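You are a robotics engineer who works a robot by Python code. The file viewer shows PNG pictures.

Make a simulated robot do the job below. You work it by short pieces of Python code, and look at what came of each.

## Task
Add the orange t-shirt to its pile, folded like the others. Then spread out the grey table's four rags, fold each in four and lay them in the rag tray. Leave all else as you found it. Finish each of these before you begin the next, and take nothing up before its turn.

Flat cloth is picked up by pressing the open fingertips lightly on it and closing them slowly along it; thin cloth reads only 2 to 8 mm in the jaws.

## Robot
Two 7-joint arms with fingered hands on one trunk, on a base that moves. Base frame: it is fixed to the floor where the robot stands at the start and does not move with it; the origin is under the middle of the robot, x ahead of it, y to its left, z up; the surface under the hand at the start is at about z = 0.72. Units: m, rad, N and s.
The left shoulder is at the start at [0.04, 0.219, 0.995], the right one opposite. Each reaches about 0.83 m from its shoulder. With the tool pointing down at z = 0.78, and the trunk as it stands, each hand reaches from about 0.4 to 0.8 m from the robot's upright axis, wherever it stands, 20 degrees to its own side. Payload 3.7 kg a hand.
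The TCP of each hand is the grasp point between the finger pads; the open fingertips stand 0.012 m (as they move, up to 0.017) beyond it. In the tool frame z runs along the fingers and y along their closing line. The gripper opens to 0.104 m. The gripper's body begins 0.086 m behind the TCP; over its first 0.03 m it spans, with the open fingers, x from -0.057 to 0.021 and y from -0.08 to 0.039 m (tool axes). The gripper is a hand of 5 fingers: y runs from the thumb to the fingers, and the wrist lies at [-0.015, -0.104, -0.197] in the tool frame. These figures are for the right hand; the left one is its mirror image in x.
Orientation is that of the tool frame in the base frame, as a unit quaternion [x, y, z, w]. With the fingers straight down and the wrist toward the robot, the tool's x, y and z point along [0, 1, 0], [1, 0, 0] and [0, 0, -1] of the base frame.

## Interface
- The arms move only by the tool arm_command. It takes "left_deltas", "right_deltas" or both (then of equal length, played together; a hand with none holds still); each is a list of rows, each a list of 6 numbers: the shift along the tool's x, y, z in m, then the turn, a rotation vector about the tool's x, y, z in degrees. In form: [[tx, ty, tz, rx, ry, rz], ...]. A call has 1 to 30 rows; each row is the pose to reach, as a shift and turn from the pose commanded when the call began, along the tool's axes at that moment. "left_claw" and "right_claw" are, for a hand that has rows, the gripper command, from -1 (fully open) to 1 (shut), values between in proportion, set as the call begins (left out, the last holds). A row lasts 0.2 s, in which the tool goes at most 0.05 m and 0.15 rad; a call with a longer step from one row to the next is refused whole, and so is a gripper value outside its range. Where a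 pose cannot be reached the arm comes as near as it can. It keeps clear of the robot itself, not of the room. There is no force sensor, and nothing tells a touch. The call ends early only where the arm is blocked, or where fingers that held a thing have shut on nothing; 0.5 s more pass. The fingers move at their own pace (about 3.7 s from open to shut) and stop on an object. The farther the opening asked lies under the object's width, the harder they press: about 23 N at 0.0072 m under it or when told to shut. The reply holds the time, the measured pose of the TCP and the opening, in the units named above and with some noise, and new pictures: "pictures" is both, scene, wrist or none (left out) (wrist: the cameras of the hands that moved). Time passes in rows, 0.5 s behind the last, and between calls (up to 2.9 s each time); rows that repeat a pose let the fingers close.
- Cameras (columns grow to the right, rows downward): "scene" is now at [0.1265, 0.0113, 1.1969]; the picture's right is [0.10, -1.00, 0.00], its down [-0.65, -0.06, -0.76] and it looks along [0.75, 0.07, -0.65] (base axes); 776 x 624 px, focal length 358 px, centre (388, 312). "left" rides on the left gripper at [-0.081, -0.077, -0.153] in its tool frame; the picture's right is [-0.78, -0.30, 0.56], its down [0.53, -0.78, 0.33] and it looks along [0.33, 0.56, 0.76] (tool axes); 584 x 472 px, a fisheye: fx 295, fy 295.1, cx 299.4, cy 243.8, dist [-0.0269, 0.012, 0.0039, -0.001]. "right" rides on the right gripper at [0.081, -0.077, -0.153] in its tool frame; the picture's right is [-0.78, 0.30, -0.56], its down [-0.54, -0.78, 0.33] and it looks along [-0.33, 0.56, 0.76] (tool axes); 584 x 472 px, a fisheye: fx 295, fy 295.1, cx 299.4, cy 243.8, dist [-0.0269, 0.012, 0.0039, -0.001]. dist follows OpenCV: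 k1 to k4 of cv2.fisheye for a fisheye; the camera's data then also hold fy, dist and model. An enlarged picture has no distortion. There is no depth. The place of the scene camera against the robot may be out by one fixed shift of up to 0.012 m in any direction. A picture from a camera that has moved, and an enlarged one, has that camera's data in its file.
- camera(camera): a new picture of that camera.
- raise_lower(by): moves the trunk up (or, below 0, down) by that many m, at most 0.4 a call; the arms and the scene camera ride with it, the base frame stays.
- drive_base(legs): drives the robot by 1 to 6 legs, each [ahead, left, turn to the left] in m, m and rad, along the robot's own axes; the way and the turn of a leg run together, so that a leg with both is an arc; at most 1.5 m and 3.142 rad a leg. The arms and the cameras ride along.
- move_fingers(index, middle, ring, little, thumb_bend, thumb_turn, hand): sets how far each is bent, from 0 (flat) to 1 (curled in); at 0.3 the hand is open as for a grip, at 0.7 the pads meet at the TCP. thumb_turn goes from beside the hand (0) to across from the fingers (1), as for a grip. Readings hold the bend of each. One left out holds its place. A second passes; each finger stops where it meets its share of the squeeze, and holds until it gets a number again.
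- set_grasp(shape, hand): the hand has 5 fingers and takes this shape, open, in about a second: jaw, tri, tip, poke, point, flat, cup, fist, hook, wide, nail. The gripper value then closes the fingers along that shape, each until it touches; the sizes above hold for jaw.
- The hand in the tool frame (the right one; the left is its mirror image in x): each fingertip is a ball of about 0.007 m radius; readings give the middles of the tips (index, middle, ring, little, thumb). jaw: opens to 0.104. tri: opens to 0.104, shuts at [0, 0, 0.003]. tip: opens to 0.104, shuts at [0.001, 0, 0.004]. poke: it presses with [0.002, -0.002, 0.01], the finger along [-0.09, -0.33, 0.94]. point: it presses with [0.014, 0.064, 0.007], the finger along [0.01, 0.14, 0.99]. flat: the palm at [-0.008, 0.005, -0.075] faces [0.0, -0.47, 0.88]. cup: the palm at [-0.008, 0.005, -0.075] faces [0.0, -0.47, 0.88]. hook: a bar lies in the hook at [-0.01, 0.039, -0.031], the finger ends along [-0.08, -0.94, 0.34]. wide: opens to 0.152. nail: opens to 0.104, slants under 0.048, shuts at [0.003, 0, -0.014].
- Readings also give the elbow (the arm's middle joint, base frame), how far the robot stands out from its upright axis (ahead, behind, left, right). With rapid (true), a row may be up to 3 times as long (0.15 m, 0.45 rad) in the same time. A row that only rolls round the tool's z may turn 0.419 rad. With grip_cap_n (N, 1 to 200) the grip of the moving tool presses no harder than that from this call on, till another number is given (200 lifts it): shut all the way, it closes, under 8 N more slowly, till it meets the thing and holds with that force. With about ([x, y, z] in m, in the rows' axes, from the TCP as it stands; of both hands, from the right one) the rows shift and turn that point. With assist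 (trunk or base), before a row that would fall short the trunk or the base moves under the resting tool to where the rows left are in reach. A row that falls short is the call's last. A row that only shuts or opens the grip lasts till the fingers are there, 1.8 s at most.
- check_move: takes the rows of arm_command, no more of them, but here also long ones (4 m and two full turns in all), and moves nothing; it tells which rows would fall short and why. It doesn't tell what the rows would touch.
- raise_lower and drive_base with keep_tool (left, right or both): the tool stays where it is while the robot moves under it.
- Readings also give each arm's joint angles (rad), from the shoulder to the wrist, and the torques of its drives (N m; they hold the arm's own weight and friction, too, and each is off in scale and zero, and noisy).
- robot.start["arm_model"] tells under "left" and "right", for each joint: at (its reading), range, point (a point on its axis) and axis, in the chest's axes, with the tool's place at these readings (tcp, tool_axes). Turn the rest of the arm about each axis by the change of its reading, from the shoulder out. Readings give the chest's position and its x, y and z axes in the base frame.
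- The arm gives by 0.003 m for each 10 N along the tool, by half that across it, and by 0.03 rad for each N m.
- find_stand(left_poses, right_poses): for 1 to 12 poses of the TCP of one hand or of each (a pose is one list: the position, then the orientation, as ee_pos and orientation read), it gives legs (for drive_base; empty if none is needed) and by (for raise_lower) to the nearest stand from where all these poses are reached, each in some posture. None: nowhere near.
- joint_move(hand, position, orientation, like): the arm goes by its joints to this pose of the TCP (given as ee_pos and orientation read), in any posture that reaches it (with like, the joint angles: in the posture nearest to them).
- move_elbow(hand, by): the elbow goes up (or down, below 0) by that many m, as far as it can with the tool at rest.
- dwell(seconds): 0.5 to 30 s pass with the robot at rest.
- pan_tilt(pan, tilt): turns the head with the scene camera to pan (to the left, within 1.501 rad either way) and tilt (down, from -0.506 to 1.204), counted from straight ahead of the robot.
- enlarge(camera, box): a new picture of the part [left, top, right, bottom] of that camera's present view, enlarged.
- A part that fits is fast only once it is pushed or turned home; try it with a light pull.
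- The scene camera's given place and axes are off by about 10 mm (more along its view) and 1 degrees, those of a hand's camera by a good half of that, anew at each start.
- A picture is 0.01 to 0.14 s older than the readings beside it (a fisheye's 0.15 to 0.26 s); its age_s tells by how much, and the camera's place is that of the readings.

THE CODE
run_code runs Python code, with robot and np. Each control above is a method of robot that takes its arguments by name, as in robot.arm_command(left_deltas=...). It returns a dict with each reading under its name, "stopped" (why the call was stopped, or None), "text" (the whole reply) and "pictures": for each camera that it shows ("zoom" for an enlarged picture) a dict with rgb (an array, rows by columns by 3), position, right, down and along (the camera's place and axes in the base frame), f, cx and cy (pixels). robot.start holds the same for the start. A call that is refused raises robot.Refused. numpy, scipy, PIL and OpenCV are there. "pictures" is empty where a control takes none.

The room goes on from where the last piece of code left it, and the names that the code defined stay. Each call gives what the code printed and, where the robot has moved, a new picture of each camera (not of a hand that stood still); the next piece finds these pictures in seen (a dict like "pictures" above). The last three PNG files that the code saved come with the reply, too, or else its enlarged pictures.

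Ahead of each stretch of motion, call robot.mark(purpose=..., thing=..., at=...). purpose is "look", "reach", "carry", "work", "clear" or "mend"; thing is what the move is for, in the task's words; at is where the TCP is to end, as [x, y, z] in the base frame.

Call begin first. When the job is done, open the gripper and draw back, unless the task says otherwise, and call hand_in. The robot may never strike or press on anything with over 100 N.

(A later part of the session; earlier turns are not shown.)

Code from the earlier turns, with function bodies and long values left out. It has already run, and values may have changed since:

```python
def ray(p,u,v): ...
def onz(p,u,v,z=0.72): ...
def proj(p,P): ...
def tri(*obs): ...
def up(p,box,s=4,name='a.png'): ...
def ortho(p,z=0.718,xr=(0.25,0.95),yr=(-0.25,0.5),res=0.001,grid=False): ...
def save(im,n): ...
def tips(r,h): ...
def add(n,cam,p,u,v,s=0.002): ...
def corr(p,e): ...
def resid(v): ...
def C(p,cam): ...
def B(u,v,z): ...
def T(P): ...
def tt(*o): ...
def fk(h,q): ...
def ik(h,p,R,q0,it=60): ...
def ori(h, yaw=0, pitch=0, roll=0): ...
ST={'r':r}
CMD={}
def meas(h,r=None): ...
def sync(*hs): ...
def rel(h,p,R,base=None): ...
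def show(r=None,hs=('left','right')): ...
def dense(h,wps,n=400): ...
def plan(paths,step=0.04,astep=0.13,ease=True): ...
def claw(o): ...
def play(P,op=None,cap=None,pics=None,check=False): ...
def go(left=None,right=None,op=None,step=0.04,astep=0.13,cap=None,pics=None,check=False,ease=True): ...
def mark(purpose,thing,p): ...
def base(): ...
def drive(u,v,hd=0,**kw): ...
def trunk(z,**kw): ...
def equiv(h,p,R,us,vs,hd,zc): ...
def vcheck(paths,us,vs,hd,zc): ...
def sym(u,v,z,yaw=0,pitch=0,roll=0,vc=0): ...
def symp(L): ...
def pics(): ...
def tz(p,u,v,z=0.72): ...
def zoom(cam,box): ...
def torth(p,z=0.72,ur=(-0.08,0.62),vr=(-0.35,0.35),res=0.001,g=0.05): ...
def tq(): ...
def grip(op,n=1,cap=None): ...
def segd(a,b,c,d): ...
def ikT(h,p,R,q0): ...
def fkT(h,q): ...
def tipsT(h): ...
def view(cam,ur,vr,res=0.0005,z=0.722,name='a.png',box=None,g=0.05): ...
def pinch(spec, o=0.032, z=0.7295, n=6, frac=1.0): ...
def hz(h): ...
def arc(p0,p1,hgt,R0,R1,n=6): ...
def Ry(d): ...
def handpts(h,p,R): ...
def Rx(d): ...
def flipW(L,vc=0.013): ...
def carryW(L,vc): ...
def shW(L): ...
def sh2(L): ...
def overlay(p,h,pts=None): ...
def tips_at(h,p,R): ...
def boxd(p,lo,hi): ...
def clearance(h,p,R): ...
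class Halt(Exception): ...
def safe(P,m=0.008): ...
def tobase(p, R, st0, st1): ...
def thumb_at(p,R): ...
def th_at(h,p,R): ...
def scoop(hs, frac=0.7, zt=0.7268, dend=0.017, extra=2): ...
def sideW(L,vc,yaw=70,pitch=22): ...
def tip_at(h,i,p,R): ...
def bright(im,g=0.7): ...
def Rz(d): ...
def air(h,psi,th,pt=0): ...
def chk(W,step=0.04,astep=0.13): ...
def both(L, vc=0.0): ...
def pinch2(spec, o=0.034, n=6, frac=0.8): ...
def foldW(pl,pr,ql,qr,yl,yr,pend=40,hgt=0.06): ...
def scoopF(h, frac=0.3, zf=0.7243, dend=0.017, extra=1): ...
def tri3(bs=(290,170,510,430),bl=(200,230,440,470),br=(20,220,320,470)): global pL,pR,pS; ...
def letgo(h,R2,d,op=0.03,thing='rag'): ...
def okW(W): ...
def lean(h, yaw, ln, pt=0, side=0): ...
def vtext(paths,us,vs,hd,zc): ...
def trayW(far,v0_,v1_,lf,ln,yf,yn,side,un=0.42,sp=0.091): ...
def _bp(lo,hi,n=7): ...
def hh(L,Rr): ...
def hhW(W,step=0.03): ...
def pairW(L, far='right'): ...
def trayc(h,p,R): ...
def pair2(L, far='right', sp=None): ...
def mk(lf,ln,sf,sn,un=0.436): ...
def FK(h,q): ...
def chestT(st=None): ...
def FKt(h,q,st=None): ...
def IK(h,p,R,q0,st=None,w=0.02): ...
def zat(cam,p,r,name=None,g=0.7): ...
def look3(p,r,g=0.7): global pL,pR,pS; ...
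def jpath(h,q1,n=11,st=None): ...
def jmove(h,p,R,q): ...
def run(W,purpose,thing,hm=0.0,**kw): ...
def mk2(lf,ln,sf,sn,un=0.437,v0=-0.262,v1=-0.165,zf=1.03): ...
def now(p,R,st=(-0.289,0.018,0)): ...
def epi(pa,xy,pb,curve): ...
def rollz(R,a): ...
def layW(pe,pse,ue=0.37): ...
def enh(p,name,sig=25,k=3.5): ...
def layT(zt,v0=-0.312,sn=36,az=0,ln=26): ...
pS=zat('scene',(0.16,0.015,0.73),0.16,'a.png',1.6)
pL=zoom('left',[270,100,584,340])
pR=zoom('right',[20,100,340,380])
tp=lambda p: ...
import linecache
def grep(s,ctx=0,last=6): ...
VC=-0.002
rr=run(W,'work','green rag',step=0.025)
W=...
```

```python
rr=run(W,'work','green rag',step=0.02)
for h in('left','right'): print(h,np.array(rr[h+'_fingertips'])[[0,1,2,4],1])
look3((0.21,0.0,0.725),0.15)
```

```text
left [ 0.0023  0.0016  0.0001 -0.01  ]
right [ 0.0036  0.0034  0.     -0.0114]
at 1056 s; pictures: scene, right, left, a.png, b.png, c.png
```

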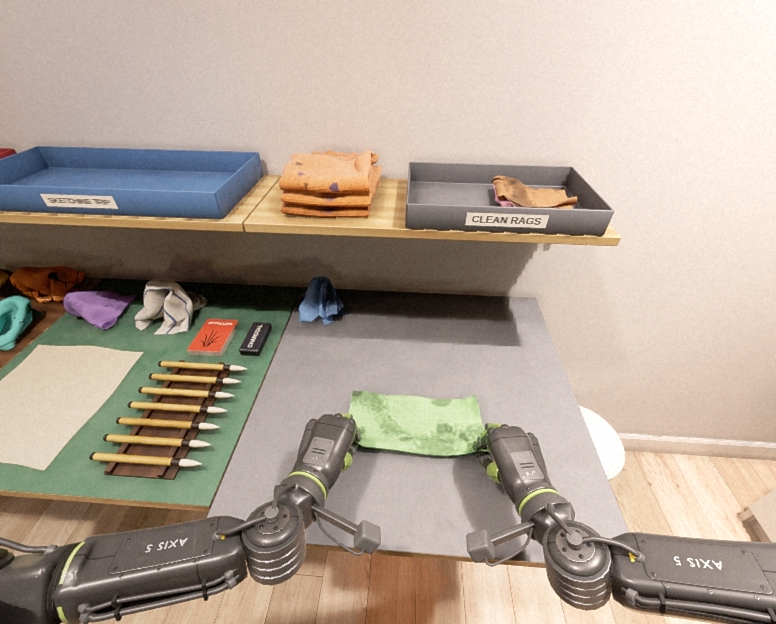

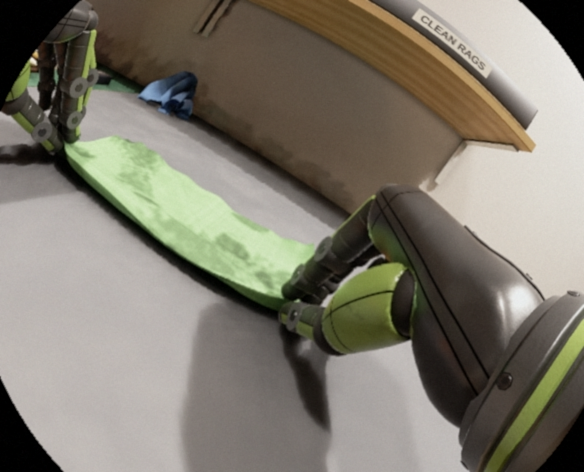

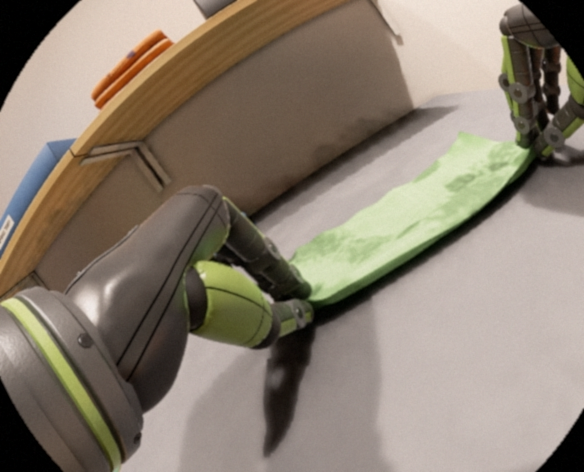

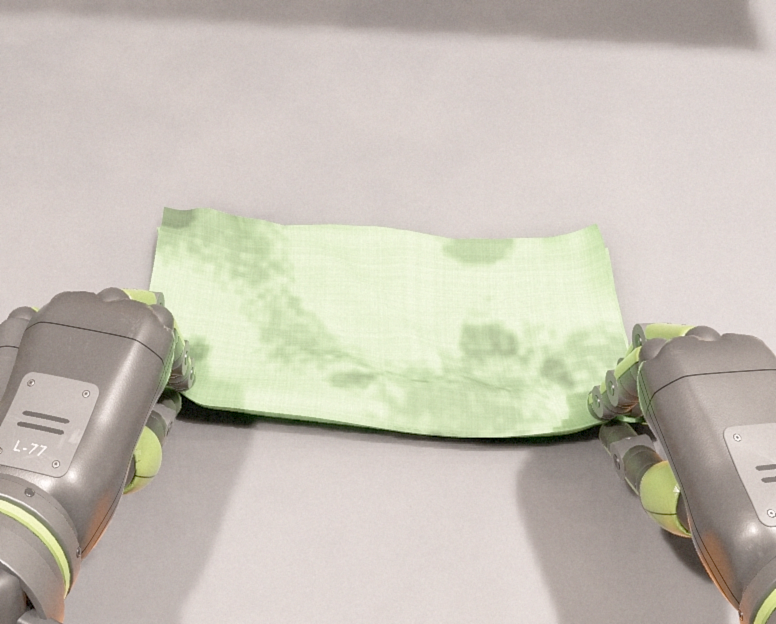

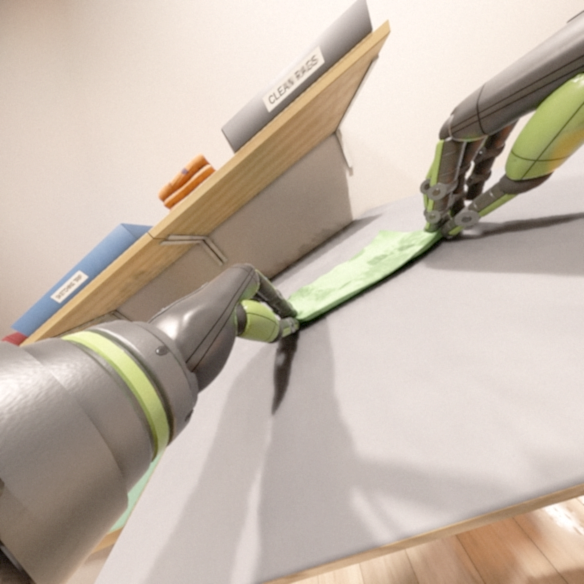

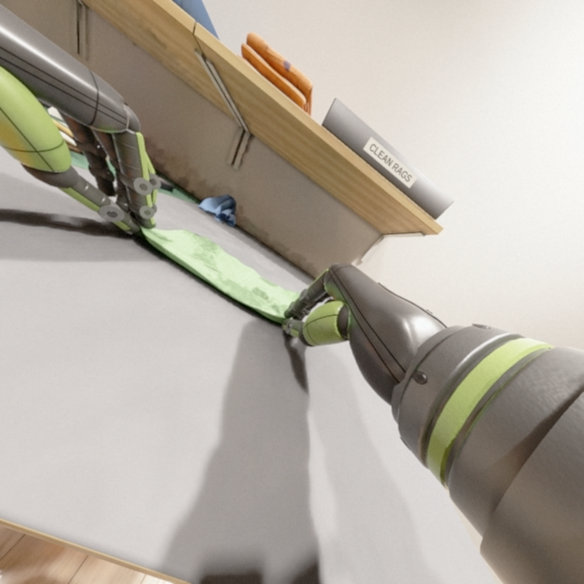

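```python
grep('0.034',2,3)
W=both([(0.144,.107,0.7455,-11,6,32),(0.128,.108,0.744,-11,5,21),(0.108,.11,0.745,-11,4,10),(0.098,.115,0.76,-12,3,6)],VC)
print(hhW(W).min());chk(W,0.009,0.07)
```

```text
code379: print(safe(P,0.004),min(hh(a,b) for a,b in zip(P['left'],P['right'])));r=play(P,check=True)
if 'every row' in r['text']:
    mark('clear','brown rag',P['right'][-1][0]);rr=play(P,{'left':0.034,'right':0.034})
    pS=zat('scene',(0.19,0.022,0.73),0.14,'a.png')
    pL=zat('left',(0.19,-0.04,0.725),0.1,'b.png');pR=zat('right',(0.19,0.08,0.725),0.1,'c.png')
code411: 
W={'left':[((0.335,0.045,1.14),ori('left',48,12)),((0.425,0.002,1.13),lean('left',55,4,4)),((g[0],g[1]-0.003,1.078),RG)]}
rr=run(W,'reach','green rag',op={'left':0.034})
print(tipsT('left'),rr['left_joint angles'])
look3((0.455,-0.02,1.045),0.06,1.2)
code456: W=both([(0.037,.105,0.748,-12,9,26),(0.025,.108,0.746,-12,8,16),(0.013,.118,0.748,-8,5,4)],VC)
rr=run(W,'clear','green rag',op={'left':0.034,'right':0.034},step=0.009,astep=0.06)
look3((0.1,0.015,0.72),0.2)
0.043
9 True every row is in reach | left
at 1059 s; pictures: scene
```

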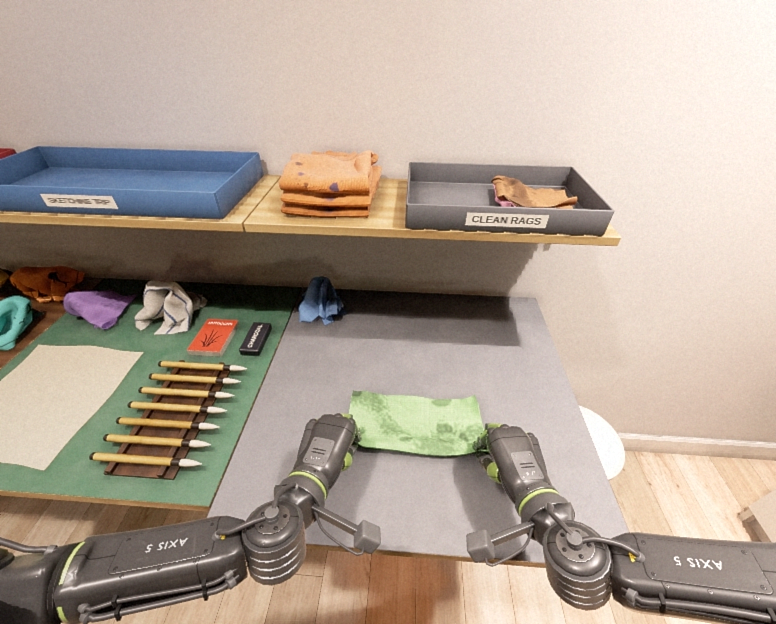

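```python
rr=run(W,'clear','green rag',op={'left':0.034,'right':0.034},step=0.009,astep=0.07)
look3((0.21,0.0,0.725),0.15)
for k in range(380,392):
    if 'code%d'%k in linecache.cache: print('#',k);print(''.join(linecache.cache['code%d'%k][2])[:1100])
```

```text
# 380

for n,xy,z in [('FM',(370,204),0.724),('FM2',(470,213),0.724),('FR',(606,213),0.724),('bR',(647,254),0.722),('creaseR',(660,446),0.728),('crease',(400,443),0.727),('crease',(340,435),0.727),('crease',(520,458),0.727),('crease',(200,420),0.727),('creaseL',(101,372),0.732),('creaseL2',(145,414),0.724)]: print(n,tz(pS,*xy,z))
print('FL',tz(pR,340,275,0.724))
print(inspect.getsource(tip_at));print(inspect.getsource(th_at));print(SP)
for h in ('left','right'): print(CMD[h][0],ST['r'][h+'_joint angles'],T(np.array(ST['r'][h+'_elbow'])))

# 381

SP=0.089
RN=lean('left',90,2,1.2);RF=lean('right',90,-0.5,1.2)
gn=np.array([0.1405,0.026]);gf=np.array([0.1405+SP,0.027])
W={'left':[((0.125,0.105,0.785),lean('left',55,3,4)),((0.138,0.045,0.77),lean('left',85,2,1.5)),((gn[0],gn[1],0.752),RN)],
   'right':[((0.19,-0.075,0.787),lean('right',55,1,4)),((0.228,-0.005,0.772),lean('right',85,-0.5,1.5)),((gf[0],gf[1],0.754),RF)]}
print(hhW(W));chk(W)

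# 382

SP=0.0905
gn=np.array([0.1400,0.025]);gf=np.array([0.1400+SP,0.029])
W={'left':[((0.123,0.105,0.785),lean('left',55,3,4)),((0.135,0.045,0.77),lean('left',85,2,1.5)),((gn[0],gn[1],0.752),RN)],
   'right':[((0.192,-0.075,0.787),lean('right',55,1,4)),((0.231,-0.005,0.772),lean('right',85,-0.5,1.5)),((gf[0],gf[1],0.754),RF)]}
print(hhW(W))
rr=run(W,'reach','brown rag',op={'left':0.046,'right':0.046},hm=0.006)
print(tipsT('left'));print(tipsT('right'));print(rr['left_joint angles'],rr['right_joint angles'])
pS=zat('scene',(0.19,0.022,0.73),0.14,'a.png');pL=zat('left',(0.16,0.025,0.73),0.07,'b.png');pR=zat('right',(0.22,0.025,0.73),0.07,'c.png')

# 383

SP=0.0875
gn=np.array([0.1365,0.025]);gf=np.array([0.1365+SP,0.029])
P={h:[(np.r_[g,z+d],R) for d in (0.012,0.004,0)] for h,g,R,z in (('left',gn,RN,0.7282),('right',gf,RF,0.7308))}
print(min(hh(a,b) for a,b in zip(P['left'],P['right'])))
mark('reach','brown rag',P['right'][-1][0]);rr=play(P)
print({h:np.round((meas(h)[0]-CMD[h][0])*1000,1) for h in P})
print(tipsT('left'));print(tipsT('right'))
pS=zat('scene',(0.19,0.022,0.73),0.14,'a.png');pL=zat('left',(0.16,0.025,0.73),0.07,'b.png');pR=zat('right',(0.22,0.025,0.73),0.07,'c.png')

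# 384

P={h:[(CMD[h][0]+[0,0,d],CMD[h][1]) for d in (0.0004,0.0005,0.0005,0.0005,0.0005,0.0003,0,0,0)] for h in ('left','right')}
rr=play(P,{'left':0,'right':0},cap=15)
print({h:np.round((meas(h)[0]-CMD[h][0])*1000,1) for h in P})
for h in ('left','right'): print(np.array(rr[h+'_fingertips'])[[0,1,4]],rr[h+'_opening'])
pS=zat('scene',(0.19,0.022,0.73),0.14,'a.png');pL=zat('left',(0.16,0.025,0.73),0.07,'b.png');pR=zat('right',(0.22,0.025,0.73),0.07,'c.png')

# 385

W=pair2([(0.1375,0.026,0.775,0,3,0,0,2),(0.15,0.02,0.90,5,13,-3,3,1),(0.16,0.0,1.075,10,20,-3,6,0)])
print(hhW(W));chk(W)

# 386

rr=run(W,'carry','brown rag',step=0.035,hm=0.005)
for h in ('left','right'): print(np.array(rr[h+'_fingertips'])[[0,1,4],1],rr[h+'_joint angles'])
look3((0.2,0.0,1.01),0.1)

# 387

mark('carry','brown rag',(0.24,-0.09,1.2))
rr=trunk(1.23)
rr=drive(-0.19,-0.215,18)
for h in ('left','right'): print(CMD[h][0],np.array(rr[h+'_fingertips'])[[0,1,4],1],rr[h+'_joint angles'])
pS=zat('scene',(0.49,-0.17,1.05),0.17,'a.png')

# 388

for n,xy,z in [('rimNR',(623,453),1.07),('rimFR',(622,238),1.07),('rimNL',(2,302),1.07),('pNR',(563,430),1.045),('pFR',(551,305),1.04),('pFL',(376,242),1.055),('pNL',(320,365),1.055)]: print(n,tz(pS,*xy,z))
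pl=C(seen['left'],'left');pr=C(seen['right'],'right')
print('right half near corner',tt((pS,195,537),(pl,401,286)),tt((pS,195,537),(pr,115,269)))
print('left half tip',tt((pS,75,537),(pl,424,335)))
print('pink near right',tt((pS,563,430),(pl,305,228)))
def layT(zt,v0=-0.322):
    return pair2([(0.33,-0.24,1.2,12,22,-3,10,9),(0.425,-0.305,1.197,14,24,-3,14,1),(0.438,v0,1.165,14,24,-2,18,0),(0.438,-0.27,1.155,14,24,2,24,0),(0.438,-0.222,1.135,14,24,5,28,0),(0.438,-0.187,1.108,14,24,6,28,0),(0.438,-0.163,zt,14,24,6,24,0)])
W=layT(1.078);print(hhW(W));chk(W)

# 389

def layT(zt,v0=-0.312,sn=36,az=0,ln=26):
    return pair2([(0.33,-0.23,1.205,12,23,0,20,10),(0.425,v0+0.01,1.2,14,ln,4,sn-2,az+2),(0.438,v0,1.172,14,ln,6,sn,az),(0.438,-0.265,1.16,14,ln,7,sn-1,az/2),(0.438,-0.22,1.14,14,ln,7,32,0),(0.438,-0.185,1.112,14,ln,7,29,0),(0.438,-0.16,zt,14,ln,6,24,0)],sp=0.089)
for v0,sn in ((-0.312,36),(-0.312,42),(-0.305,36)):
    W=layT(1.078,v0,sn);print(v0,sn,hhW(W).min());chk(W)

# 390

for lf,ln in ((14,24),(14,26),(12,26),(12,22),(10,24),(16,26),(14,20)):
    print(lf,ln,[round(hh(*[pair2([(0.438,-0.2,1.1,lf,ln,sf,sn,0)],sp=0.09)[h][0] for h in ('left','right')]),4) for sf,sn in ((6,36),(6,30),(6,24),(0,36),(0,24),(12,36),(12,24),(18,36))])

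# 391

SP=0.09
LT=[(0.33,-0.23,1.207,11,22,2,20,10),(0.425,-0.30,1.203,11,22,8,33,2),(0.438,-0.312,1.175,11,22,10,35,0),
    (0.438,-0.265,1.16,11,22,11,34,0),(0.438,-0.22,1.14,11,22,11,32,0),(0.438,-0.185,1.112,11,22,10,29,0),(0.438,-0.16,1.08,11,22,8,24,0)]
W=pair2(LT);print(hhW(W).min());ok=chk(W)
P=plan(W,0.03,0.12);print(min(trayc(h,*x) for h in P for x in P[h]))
at 1065 s; pictures: scene, right, left, a.png, b.png, c.png
```

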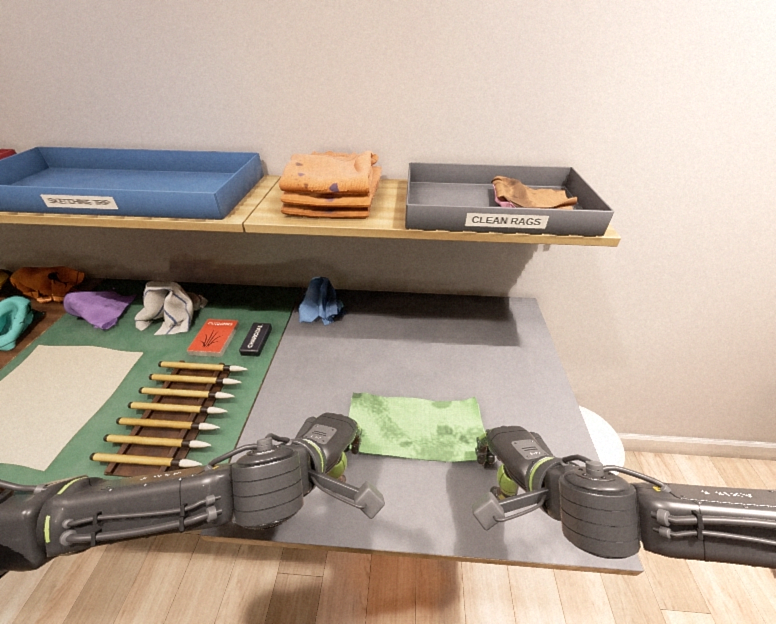

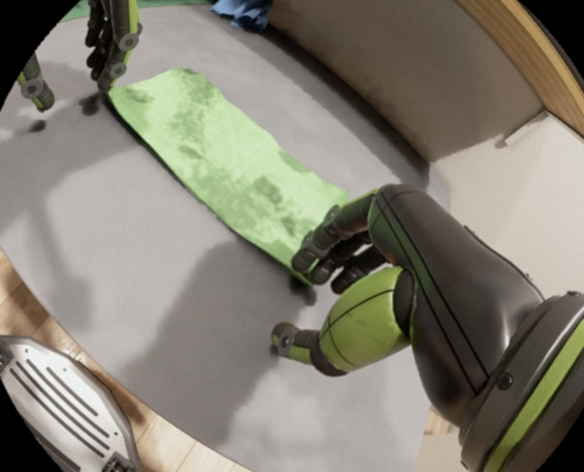

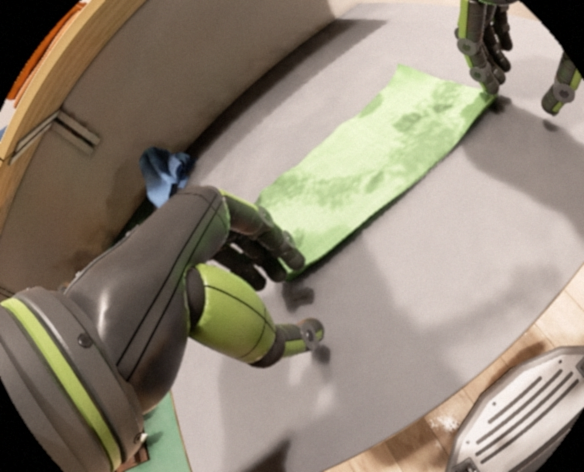

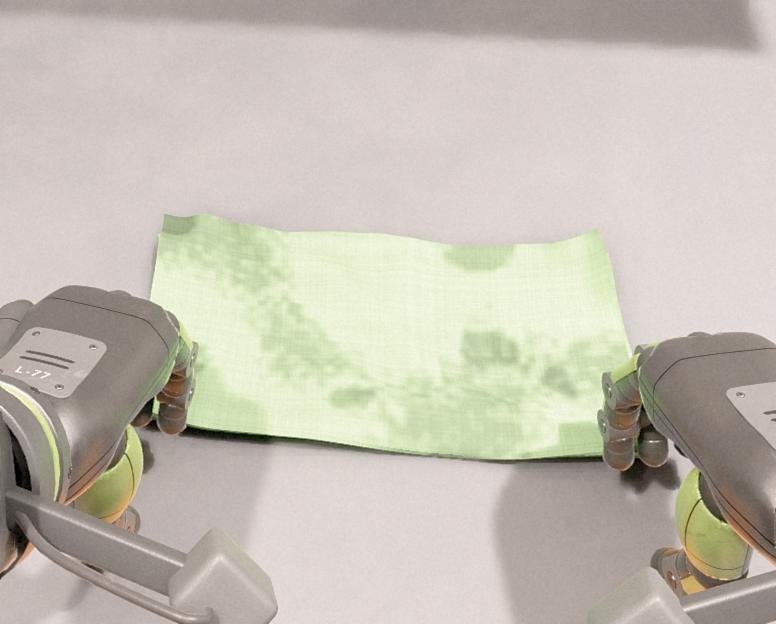

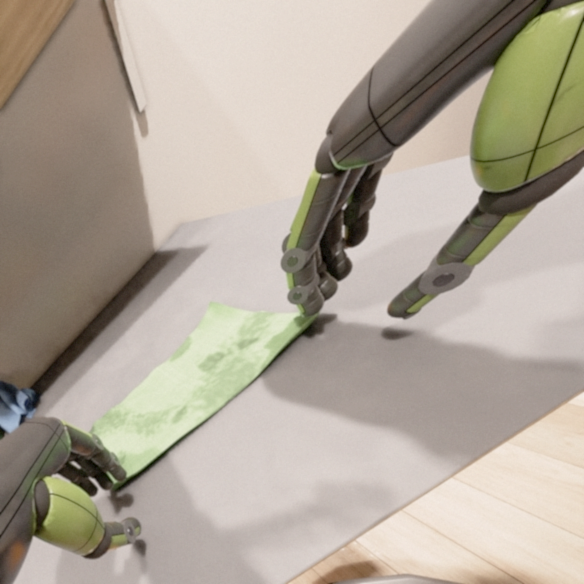

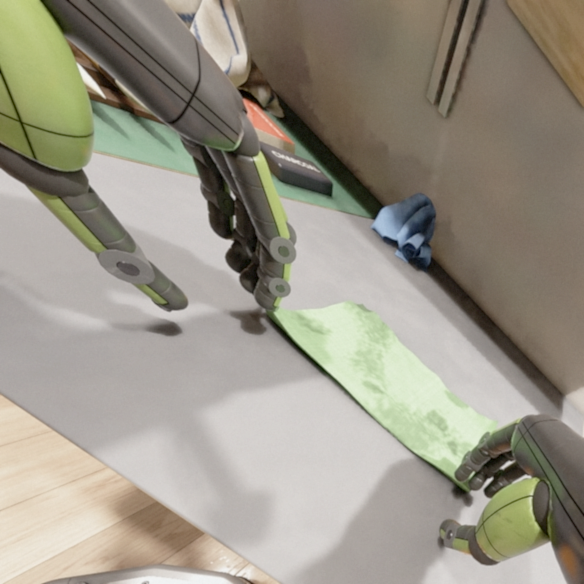

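```python
for n,xy,z in [('FL',(164,214),0.724),('bFL',(159,233),0.722),('FR',(597,229),0.728),('bFR',(609,254),0.722),('FM',(380,234),0.724),('Lm',(152,290),0.723),('Rm',(630,345),0.723),('cL',(153,422),0.726),('cR',(640,450),0.726),('c',(385,449),0.726),('c2',(300,437),0.726),('c3',(480,458),0.726)]: print(n,np.round(tz(pS,*xy,z),4))
print(tt((pS,597,229),(pL,211,302)),tt((pS,164,214),(pR,350,303)))
for h in ('left','right'): print(CMD[h][0],ST['r'][h+'_joint angles'],T(np.array(ST['r'][h+'_elbow'])))
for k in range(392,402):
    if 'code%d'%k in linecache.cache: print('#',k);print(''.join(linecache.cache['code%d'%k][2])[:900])
```

```text
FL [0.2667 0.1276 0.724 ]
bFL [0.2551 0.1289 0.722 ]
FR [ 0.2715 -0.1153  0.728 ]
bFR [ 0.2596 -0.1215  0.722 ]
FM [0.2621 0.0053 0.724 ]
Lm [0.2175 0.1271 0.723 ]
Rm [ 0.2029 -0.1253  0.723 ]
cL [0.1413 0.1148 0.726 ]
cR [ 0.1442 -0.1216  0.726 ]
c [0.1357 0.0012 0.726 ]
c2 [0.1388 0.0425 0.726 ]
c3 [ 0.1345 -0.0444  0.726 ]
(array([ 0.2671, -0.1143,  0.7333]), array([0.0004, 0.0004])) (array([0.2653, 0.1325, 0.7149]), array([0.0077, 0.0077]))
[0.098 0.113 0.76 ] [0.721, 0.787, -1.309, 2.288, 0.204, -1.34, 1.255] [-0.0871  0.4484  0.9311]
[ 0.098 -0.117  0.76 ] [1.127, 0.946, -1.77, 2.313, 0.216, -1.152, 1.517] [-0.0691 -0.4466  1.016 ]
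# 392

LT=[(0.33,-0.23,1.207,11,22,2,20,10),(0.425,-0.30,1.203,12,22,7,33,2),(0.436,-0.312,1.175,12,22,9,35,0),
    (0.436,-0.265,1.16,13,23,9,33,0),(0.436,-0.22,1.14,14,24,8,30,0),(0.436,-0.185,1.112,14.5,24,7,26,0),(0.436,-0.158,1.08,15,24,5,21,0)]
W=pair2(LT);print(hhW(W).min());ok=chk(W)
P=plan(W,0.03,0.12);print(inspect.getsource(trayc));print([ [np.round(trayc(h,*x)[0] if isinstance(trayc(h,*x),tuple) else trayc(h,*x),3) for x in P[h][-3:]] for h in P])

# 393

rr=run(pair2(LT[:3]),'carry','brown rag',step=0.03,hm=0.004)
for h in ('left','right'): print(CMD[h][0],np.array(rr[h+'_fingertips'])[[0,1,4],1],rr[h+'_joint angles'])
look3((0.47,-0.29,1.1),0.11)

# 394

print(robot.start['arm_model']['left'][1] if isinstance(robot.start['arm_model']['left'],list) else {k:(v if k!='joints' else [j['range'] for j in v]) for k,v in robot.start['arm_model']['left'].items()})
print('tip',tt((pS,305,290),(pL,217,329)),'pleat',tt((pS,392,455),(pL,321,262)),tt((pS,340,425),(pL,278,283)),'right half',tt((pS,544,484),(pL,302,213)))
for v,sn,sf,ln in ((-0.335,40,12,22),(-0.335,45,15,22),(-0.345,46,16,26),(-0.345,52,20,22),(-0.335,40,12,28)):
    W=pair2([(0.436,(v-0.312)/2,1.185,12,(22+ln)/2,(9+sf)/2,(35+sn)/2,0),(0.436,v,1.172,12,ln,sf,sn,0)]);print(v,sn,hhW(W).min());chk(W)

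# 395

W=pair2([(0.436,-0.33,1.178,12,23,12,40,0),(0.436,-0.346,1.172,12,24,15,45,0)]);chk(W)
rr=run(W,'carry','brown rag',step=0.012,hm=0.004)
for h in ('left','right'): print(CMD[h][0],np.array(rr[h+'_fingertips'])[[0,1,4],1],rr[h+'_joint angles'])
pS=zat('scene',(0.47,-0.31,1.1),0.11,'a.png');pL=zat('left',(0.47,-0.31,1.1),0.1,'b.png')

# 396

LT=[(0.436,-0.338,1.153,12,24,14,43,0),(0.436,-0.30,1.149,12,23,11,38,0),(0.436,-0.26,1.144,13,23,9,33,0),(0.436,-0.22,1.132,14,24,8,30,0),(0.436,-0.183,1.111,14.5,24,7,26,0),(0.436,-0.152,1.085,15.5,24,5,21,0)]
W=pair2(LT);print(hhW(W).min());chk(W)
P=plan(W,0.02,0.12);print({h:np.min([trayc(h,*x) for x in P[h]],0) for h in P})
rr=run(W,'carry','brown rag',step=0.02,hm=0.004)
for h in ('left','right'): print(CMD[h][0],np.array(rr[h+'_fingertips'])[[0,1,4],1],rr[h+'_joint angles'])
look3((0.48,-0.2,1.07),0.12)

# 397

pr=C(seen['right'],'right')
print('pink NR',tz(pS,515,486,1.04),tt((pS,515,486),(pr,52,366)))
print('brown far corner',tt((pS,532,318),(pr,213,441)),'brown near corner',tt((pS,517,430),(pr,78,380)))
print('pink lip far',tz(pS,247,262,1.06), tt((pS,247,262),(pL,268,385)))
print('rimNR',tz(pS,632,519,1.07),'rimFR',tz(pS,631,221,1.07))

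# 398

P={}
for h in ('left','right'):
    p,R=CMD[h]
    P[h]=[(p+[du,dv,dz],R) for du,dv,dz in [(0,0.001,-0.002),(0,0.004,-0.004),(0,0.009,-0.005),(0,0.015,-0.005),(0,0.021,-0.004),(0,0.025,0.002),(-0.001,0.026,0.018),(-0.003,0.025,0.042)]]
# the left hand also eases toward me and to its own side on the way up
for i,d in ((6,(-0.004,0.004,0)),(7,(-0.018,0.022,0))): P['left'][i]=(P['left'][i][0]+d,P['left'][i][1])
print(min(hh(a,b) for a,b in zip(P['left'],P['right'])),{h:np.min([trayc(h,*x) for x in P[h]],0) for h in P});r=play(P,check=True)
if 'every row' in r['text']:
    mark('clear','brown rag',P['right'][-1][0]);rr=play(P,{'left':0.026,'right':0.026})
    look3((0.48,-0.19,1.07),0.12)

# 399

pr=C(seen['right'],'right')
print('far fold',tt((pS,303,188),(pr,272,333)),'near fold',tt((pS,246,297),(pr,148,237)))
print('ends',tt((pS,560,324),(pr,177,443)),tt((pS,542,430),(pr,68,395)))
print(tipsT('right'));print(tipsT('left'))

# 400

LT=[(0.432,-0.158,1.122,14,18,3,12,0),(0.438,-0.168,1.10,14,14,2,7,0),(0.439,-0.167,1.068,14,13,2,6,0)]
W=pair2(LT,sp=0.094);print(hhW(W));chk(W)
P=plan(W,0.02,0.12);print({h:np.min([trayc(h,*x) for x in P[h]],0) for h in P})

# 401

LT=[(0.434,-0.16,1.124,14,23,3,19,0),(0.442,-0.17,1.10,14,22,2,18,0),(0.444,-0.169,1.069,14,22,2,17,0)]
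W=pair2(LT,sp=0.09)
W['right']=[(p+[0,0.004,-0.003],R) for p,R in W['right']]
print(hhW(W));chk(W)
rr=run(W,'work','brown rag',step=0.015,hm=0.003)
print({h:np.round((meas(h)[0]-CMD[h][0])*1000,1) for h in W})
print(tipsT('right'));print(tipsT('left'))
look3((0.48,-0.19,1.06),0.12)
at 1065 s; pictures: none, as the robot has not moved
```

```python
grep('move_elbow',2,8)
```

```text
code161: rr=robot.move_elbow(hand='right',by=0.13);ST['r']=rr;print(rr['stopped']);sync();show()
view('right',(0.40,0.58),(-0.03,0.15),res=0.0003,z=0.72,name='a.png')
code422: rr=run(W,'mend','green rag',step=0.025)
e=T(np.array(rr['left_elbow']));print(e,rr['left_joint angles'],rr['right_joint angles'])
rr=robot.move_elbow(hand='left',by=float(1.36-e[2]));ST['r']=rr;print(rr['stopped'],rr['left_joint angles'],T(np.array(rr['left_elbow'])),np.array(rr['left_fingertips'])[[0,1,4],1])
print(np.round((meas('left')[0]-CMD['left'][0])*1000,1))
at 1065 s; pictures: none, as the robot has not moved
```

```python
SP=0.0885
RN=lean('left',90,2,1.2);RF=lean('right',90,-0.5,1.2)
gn=np.array([0.146,0.001]);gf=np.array([0.146+SP,0.002])
W={'left':[((0.127,0.09,0.785),lean('left',55,3,4)),((0.141,0.022,0.77),lean('left',85,2,1.5)),((gn[0],gn[1],0.75),RN)],
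   'right':[((0.196,-0.092,0.787),lean('right',55,1,4)),((0.235,-0.028,0.772),lean('right',85,-0.5,1.5)),((gf[0],gf[1],0.752),RF)]}
print(hhW(W));chk(W)
def simq(W,w=0.02):
    P=plan(W,0.03,0.1);out={}
    for h in P:
        q=np.array(ST['r'][h+'_joint angles']);L=[]
        for p,R in P[h]:
            q,e=IK(h,p,R,q,w=w);L.append(np.r_[q,FKt(h,q)[2][3][2],e])
        out[h]=np.array(L)
    return out
o=simq(W)
for h in o: print(h);print(np.round(o[h][::3],2));print(np.round(o[h][-1],2))
```

```text
[0.06  0.087 0.112 0.113 0.101 0.091 0.074 0.042 0.019 0.013 0.01  0.01 ]
11 True every row is in reach | left 
left
[[ 0.74  0.81 -1.31  2.28  0.24 -1.3   1.21  0.94  0.  ]
 [ 0.87  0.87 -1.34  2.24  0.46 -1.06  0.91  0.97  0.  ]
 [ 1.    0.87 -1.41  2.14  0.74 -0.86  0.53  0.99  0.  ]
 [ 1.13  0.79 -1.49  1.98  1.1  -0.77  0.07  1.01  0.  ]
 [ 1.17  0.6  -1.5   1.76  1.42 -0.82 -0.39  1.    0.  ]]
[ 1.15  0.48 -1.51  1.61  1.51 -0.84 -0.58  0.99  0.  ]
right
[[ 1.16  0.95 -1.77  2.29  0.27 -1.1   1.46  1.02  0.  ]
 [ 1.36  0.95 -1.83  2.12  0.57 -0.76  1.06  1.06  0.  ]
 [ 1.57  0.83 -2.01  1.9   1.04 -0.46  0.51  1.1   0.  ]
 [ 1.49  0.71 -1.88  1.62  1.76 -0.54 -0.41  1.08  0.  ]
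 [ 1.38  0.5  -1.71  1.3   2.01 -0.81 -0.91  1.05  0.  ]]
[ 1.33  0.37 -1.69  1.15  2.03 -0.87 -1.04  1.03  0.  ]
at 1065 s; pictures: scene
```

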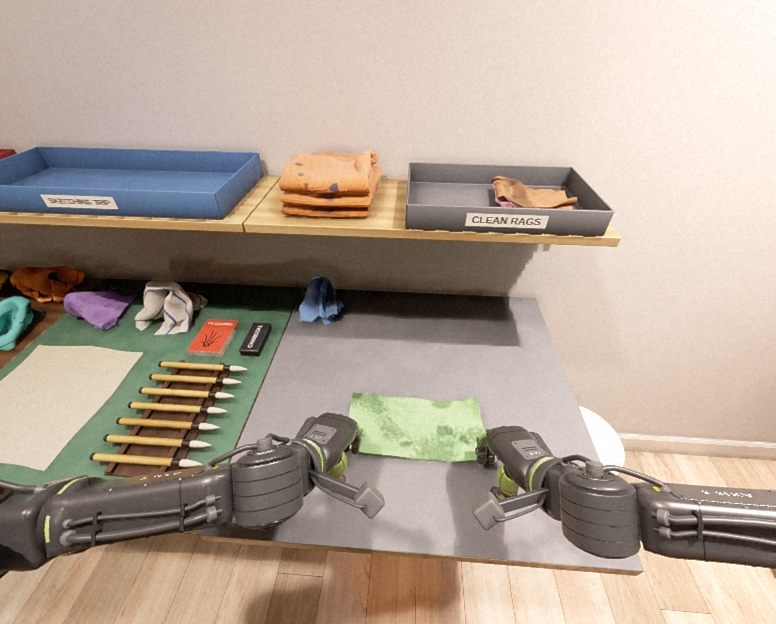

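```python
rr=run(W,'reach','green rag',op={'left':0.046,'right':0.046},hm=0.006)
print(tipsT('left'));print(tipsT('right'));print(rr['left_joint angles'],rr['right_joint angles'])
pS=zat('scene',(0.2,0.0,0.73),0.14,'a.png');pL=zat('left',(0.17,0.0,0.73),0.08,'b.png');pR=zat('right',(0.23,0.0,0.73),0.08,'c.png')
```

```text
[[ 0.1403 -0.0284  0.7469]
 [ 0.1575 -0.0287  0.7468]
 [ 0.1732 -0.0292  0.7511]
 [ 0.1891 -0.0314  0.7643]
 [ 0.1474  0.0324  0.7462]]
[[ 0.2296  0.0324  0.7458]
 [ 0.2465  0.033   0.7467]
 [ 0.2636  0.0331  0.7491]
 [ 0.2781  0.035   0.764 ]
 [ 0.2354 -0.029   0.7463]]
[1.197, 0.487, -1.574, 1.623, 1.538, -0.798, -0.559] [1.365, 0.368, -1.759, 1.166, 2.1, -0.833, -1.066]
at 1068 s; pictures: scene, right, left, a.png, b.png, c.png
```

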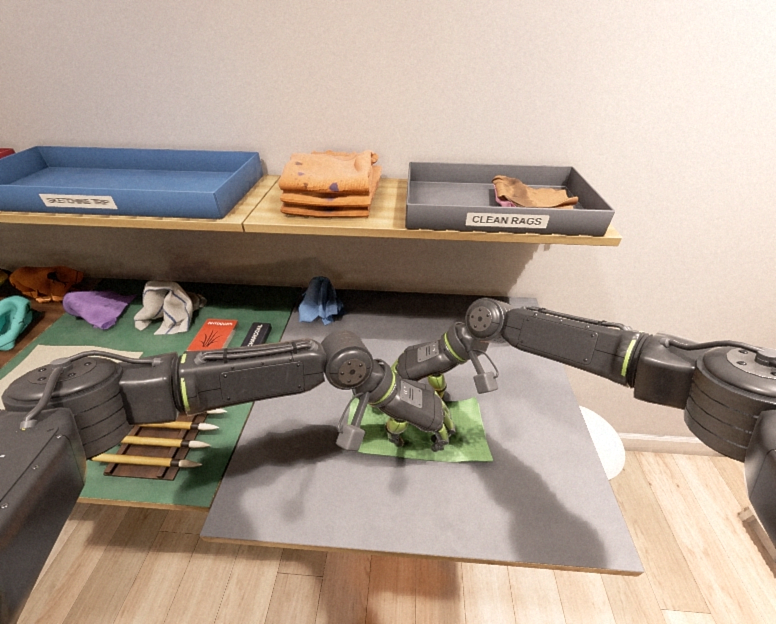

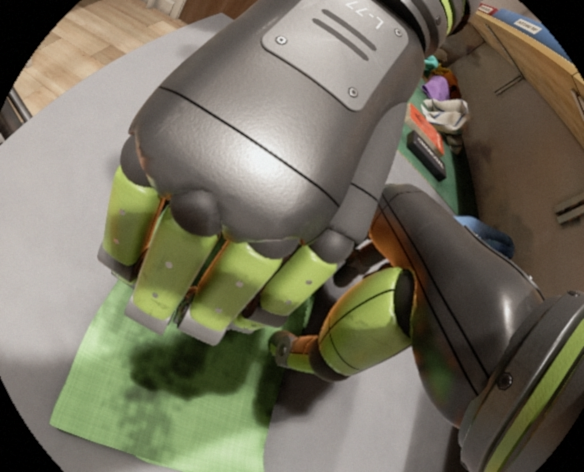

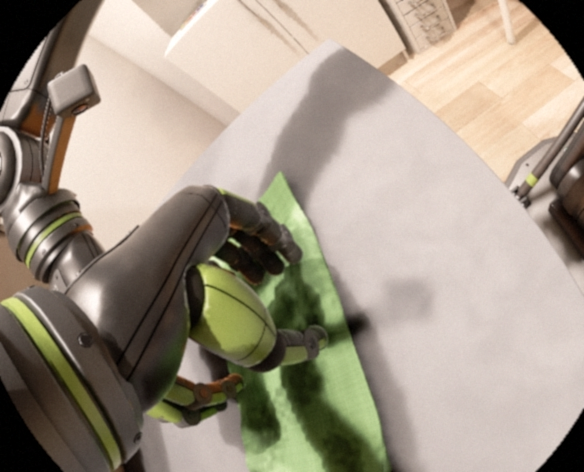

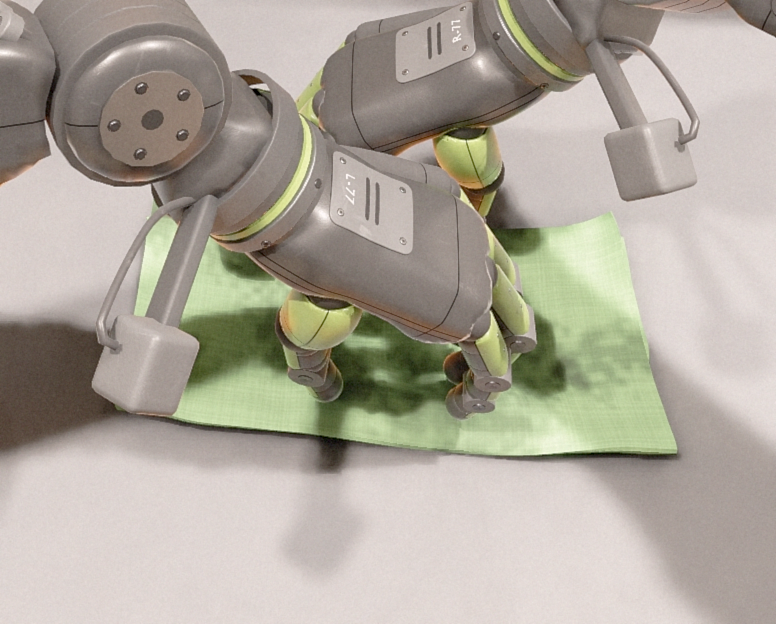

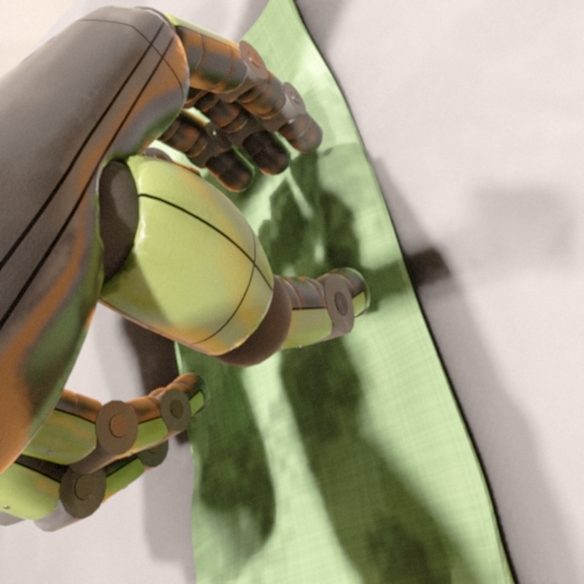

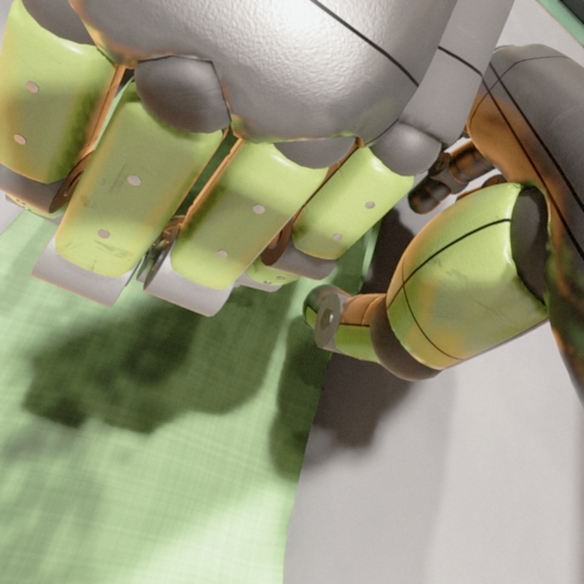

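```python
print('crease by L',[np.round(tz(pL,*xy,0.725),4) for xy in ((366,160),(408,280),(450,400))])
print('far by L',[np.round(tz(pL,*xy,0.724),4) for xy in ((177,360),(194,470))])
print('far by R',[np.round(tz(pR,*xy,0.724),4) for xy in ((376,225),(328,370),(297,480))])
print('ends scene',[np.round(tz(pS,*xy,0.724),4) for xy in ((118,408),(136,290),(677,452),(648,350),(622,238))])
pl=C(seen['left'],'left');pr=C(seen['right'],'right')
print('R end by L',tz(pl,281,172,0.725),'R end by R',tz(pr,51,423,0.725))
print('L thumb',tt((pS,327,385),(pL,350,290)),'L idx',tt((pS,461,404),(pL,304,135)))
```

```text
crease by L [array([ 0.1322, -0.0196,  0.725 ]), array([0.1345, 0.0299, 0.725 ]), array([0.1362, 0.0681, 0.725 ])]
far by L [array([0.2545, 0.0138, 0.724 ]), array([0.2526, 0.0573, 0.724 ])]
far by R [array([0.258 , 0.0254, 0.724 ]), array([ 0.2566, -0.0409,  0.724 ]), array([ 0.2579, -0.0771,  0.724 ])]
ends scene [array([0.1454, 0.1269, 0.724 ]), array([0.2087, 0.1282, 0.724 ]), array([ 0.1428, -0.1311,  0.724 ]), array([ 0.1938, -0.1249,  0.724 ]), array([ 0.2582, -0.1201,  0.724 ])]
R end by L [ 0.1392 -0.1367  0.725 ] R end by R [ 0.1374 -0.1304  0.725 ]
L thumb (array([0.1489, 0.0299, 0.7458]), array([0.0025, 0.0025])) L idx (array([ 0.144 , -0.0306,  0.7485]), array([0.0013, 0.0013]))
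at 1068 s; pictures: none, as the robot has not moved
```

```python
SP=0.0865
gn=np.array([0.1452,-0.001]);gf=np.array([0.1452+SP,0.003])
P={h:[(np.r_[g,z+d],R) for d in (0.012,0.004,0)] for h,g,R,z in (('left',gn,RN,0.7284),('right',gf,RF,0.7310))}
print(min(hh(a,b) for a,b in zip(P['left'],P['right'])))
mark('reach','green rag',P['right'][-1][0]);rr=play(P)
print({h:np.round((meas(h)[0]-CMD[h][0])*1000,1) for h in P})
print(tipsT('left'));print(tipsT('right'))
pS=zat('scene',(0.2,0.0,0.73),0.14,'a.png');pL=zat('left',(0.17,0.0,0.73),0.08,'b.png');pR=zat('right',(0.23,0.0,0.73),0.08,'c.png')
```

```text
0.007817429169223893
{'left': array([ 0.7, -0. ,  2.3]), 'right': array([2. , 0.4, 1.8])}
[[ 0.1395 -0.0306  0.7275]
 [ 0.1567 -0.0309  0.7274]
 [ 0.1724 -0.0314  0.7317]
 [ 0.1883 -0.0335  0.745 ]
 [ 0.1464  0.0302  0.7268]]
[[ 0.2279  0.0332  0.7284]
 [ 0.2448  0.0338  0.7293]
 [ 0.262   0.0339  0.7317]
 [ 0.2764  0.0357  0.7467]
 [ 0.2336 -0.0282  0.7287]]
at 1069 s; pictures: scene, right, left, a.png, b.png, c.png
```

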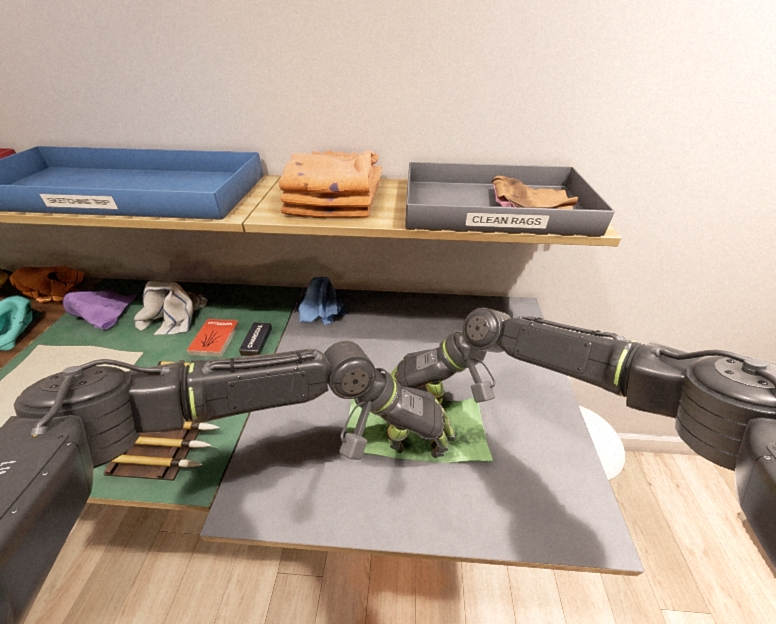

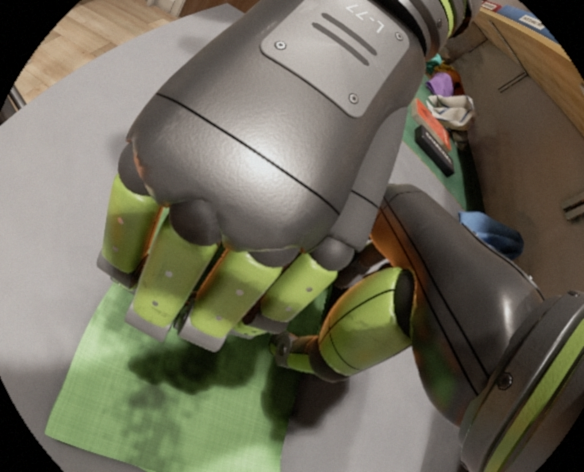

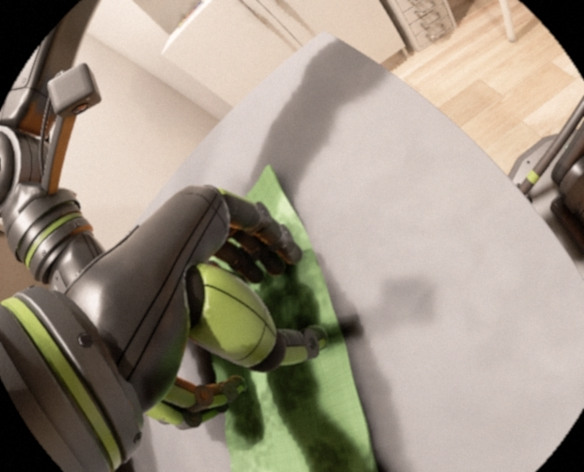

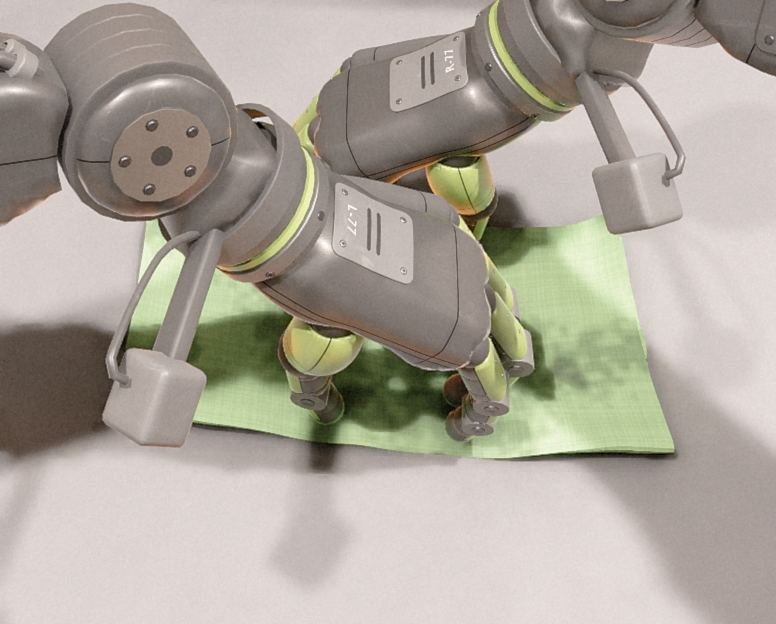

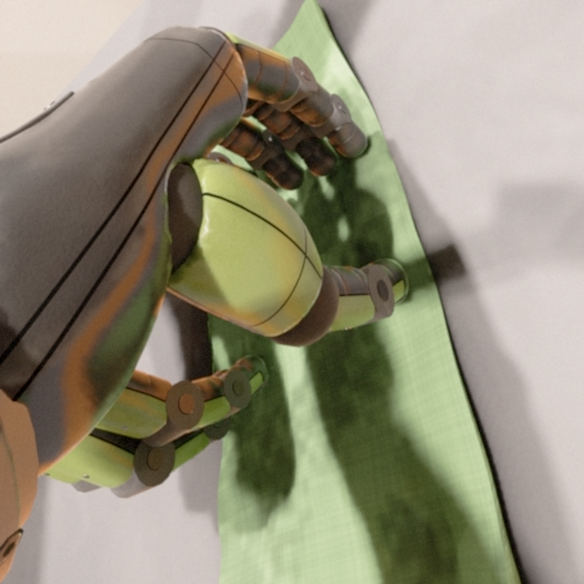

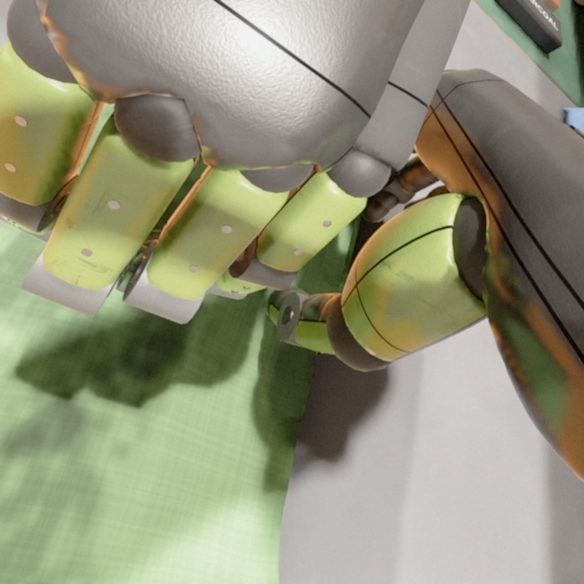

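```python
P={h:[(CMD[h][0]+[0,0,d],CMD[h][1]) for d in (0.0002,0.0003,0.0003,0.0003,0.0003,0.0001,0,0,0)] for h in ('left','right')}
mark('work','green rag',P['right'][-1][0])
rr=play(P,{'left':0,'right':0},cap=15)
print({h:np.round((meas(h)[0]-CMD[h][0])*1000,1) for h in P})
for h in ('left','right'): print(np.array(rr[h+'_fingertips'])[[0,1,4]],rr[h+'_opening'])
pS=zat('scene',(0.2,0.0,0.73),0.14,'a.png');pL=zat('left',(0.17,0.0,0.73),0.08,'b.png');pR=zat('right',(0.23,0.0,0.73),0.08,'c.png')
```

```text
{'left': array([ 1.6, -0.3,  3.8]), 'right': array([1.7, 1.6, 2.4])}
[[-0.0092  0.0023  0.0043]
 [ 0.0114  0.004   0.0038]
 [ 0.0018 -0.0099  0.0045]] 0.0
[[ 0.0061  0.0061  0.0049]
 [-0.0112  0.0032  0.0051]
 [ 0.0004 -0.0106  0.0046]] 0.0
at 1073 s; pictures: scene, right, left, a.png, b.png, c.png
```

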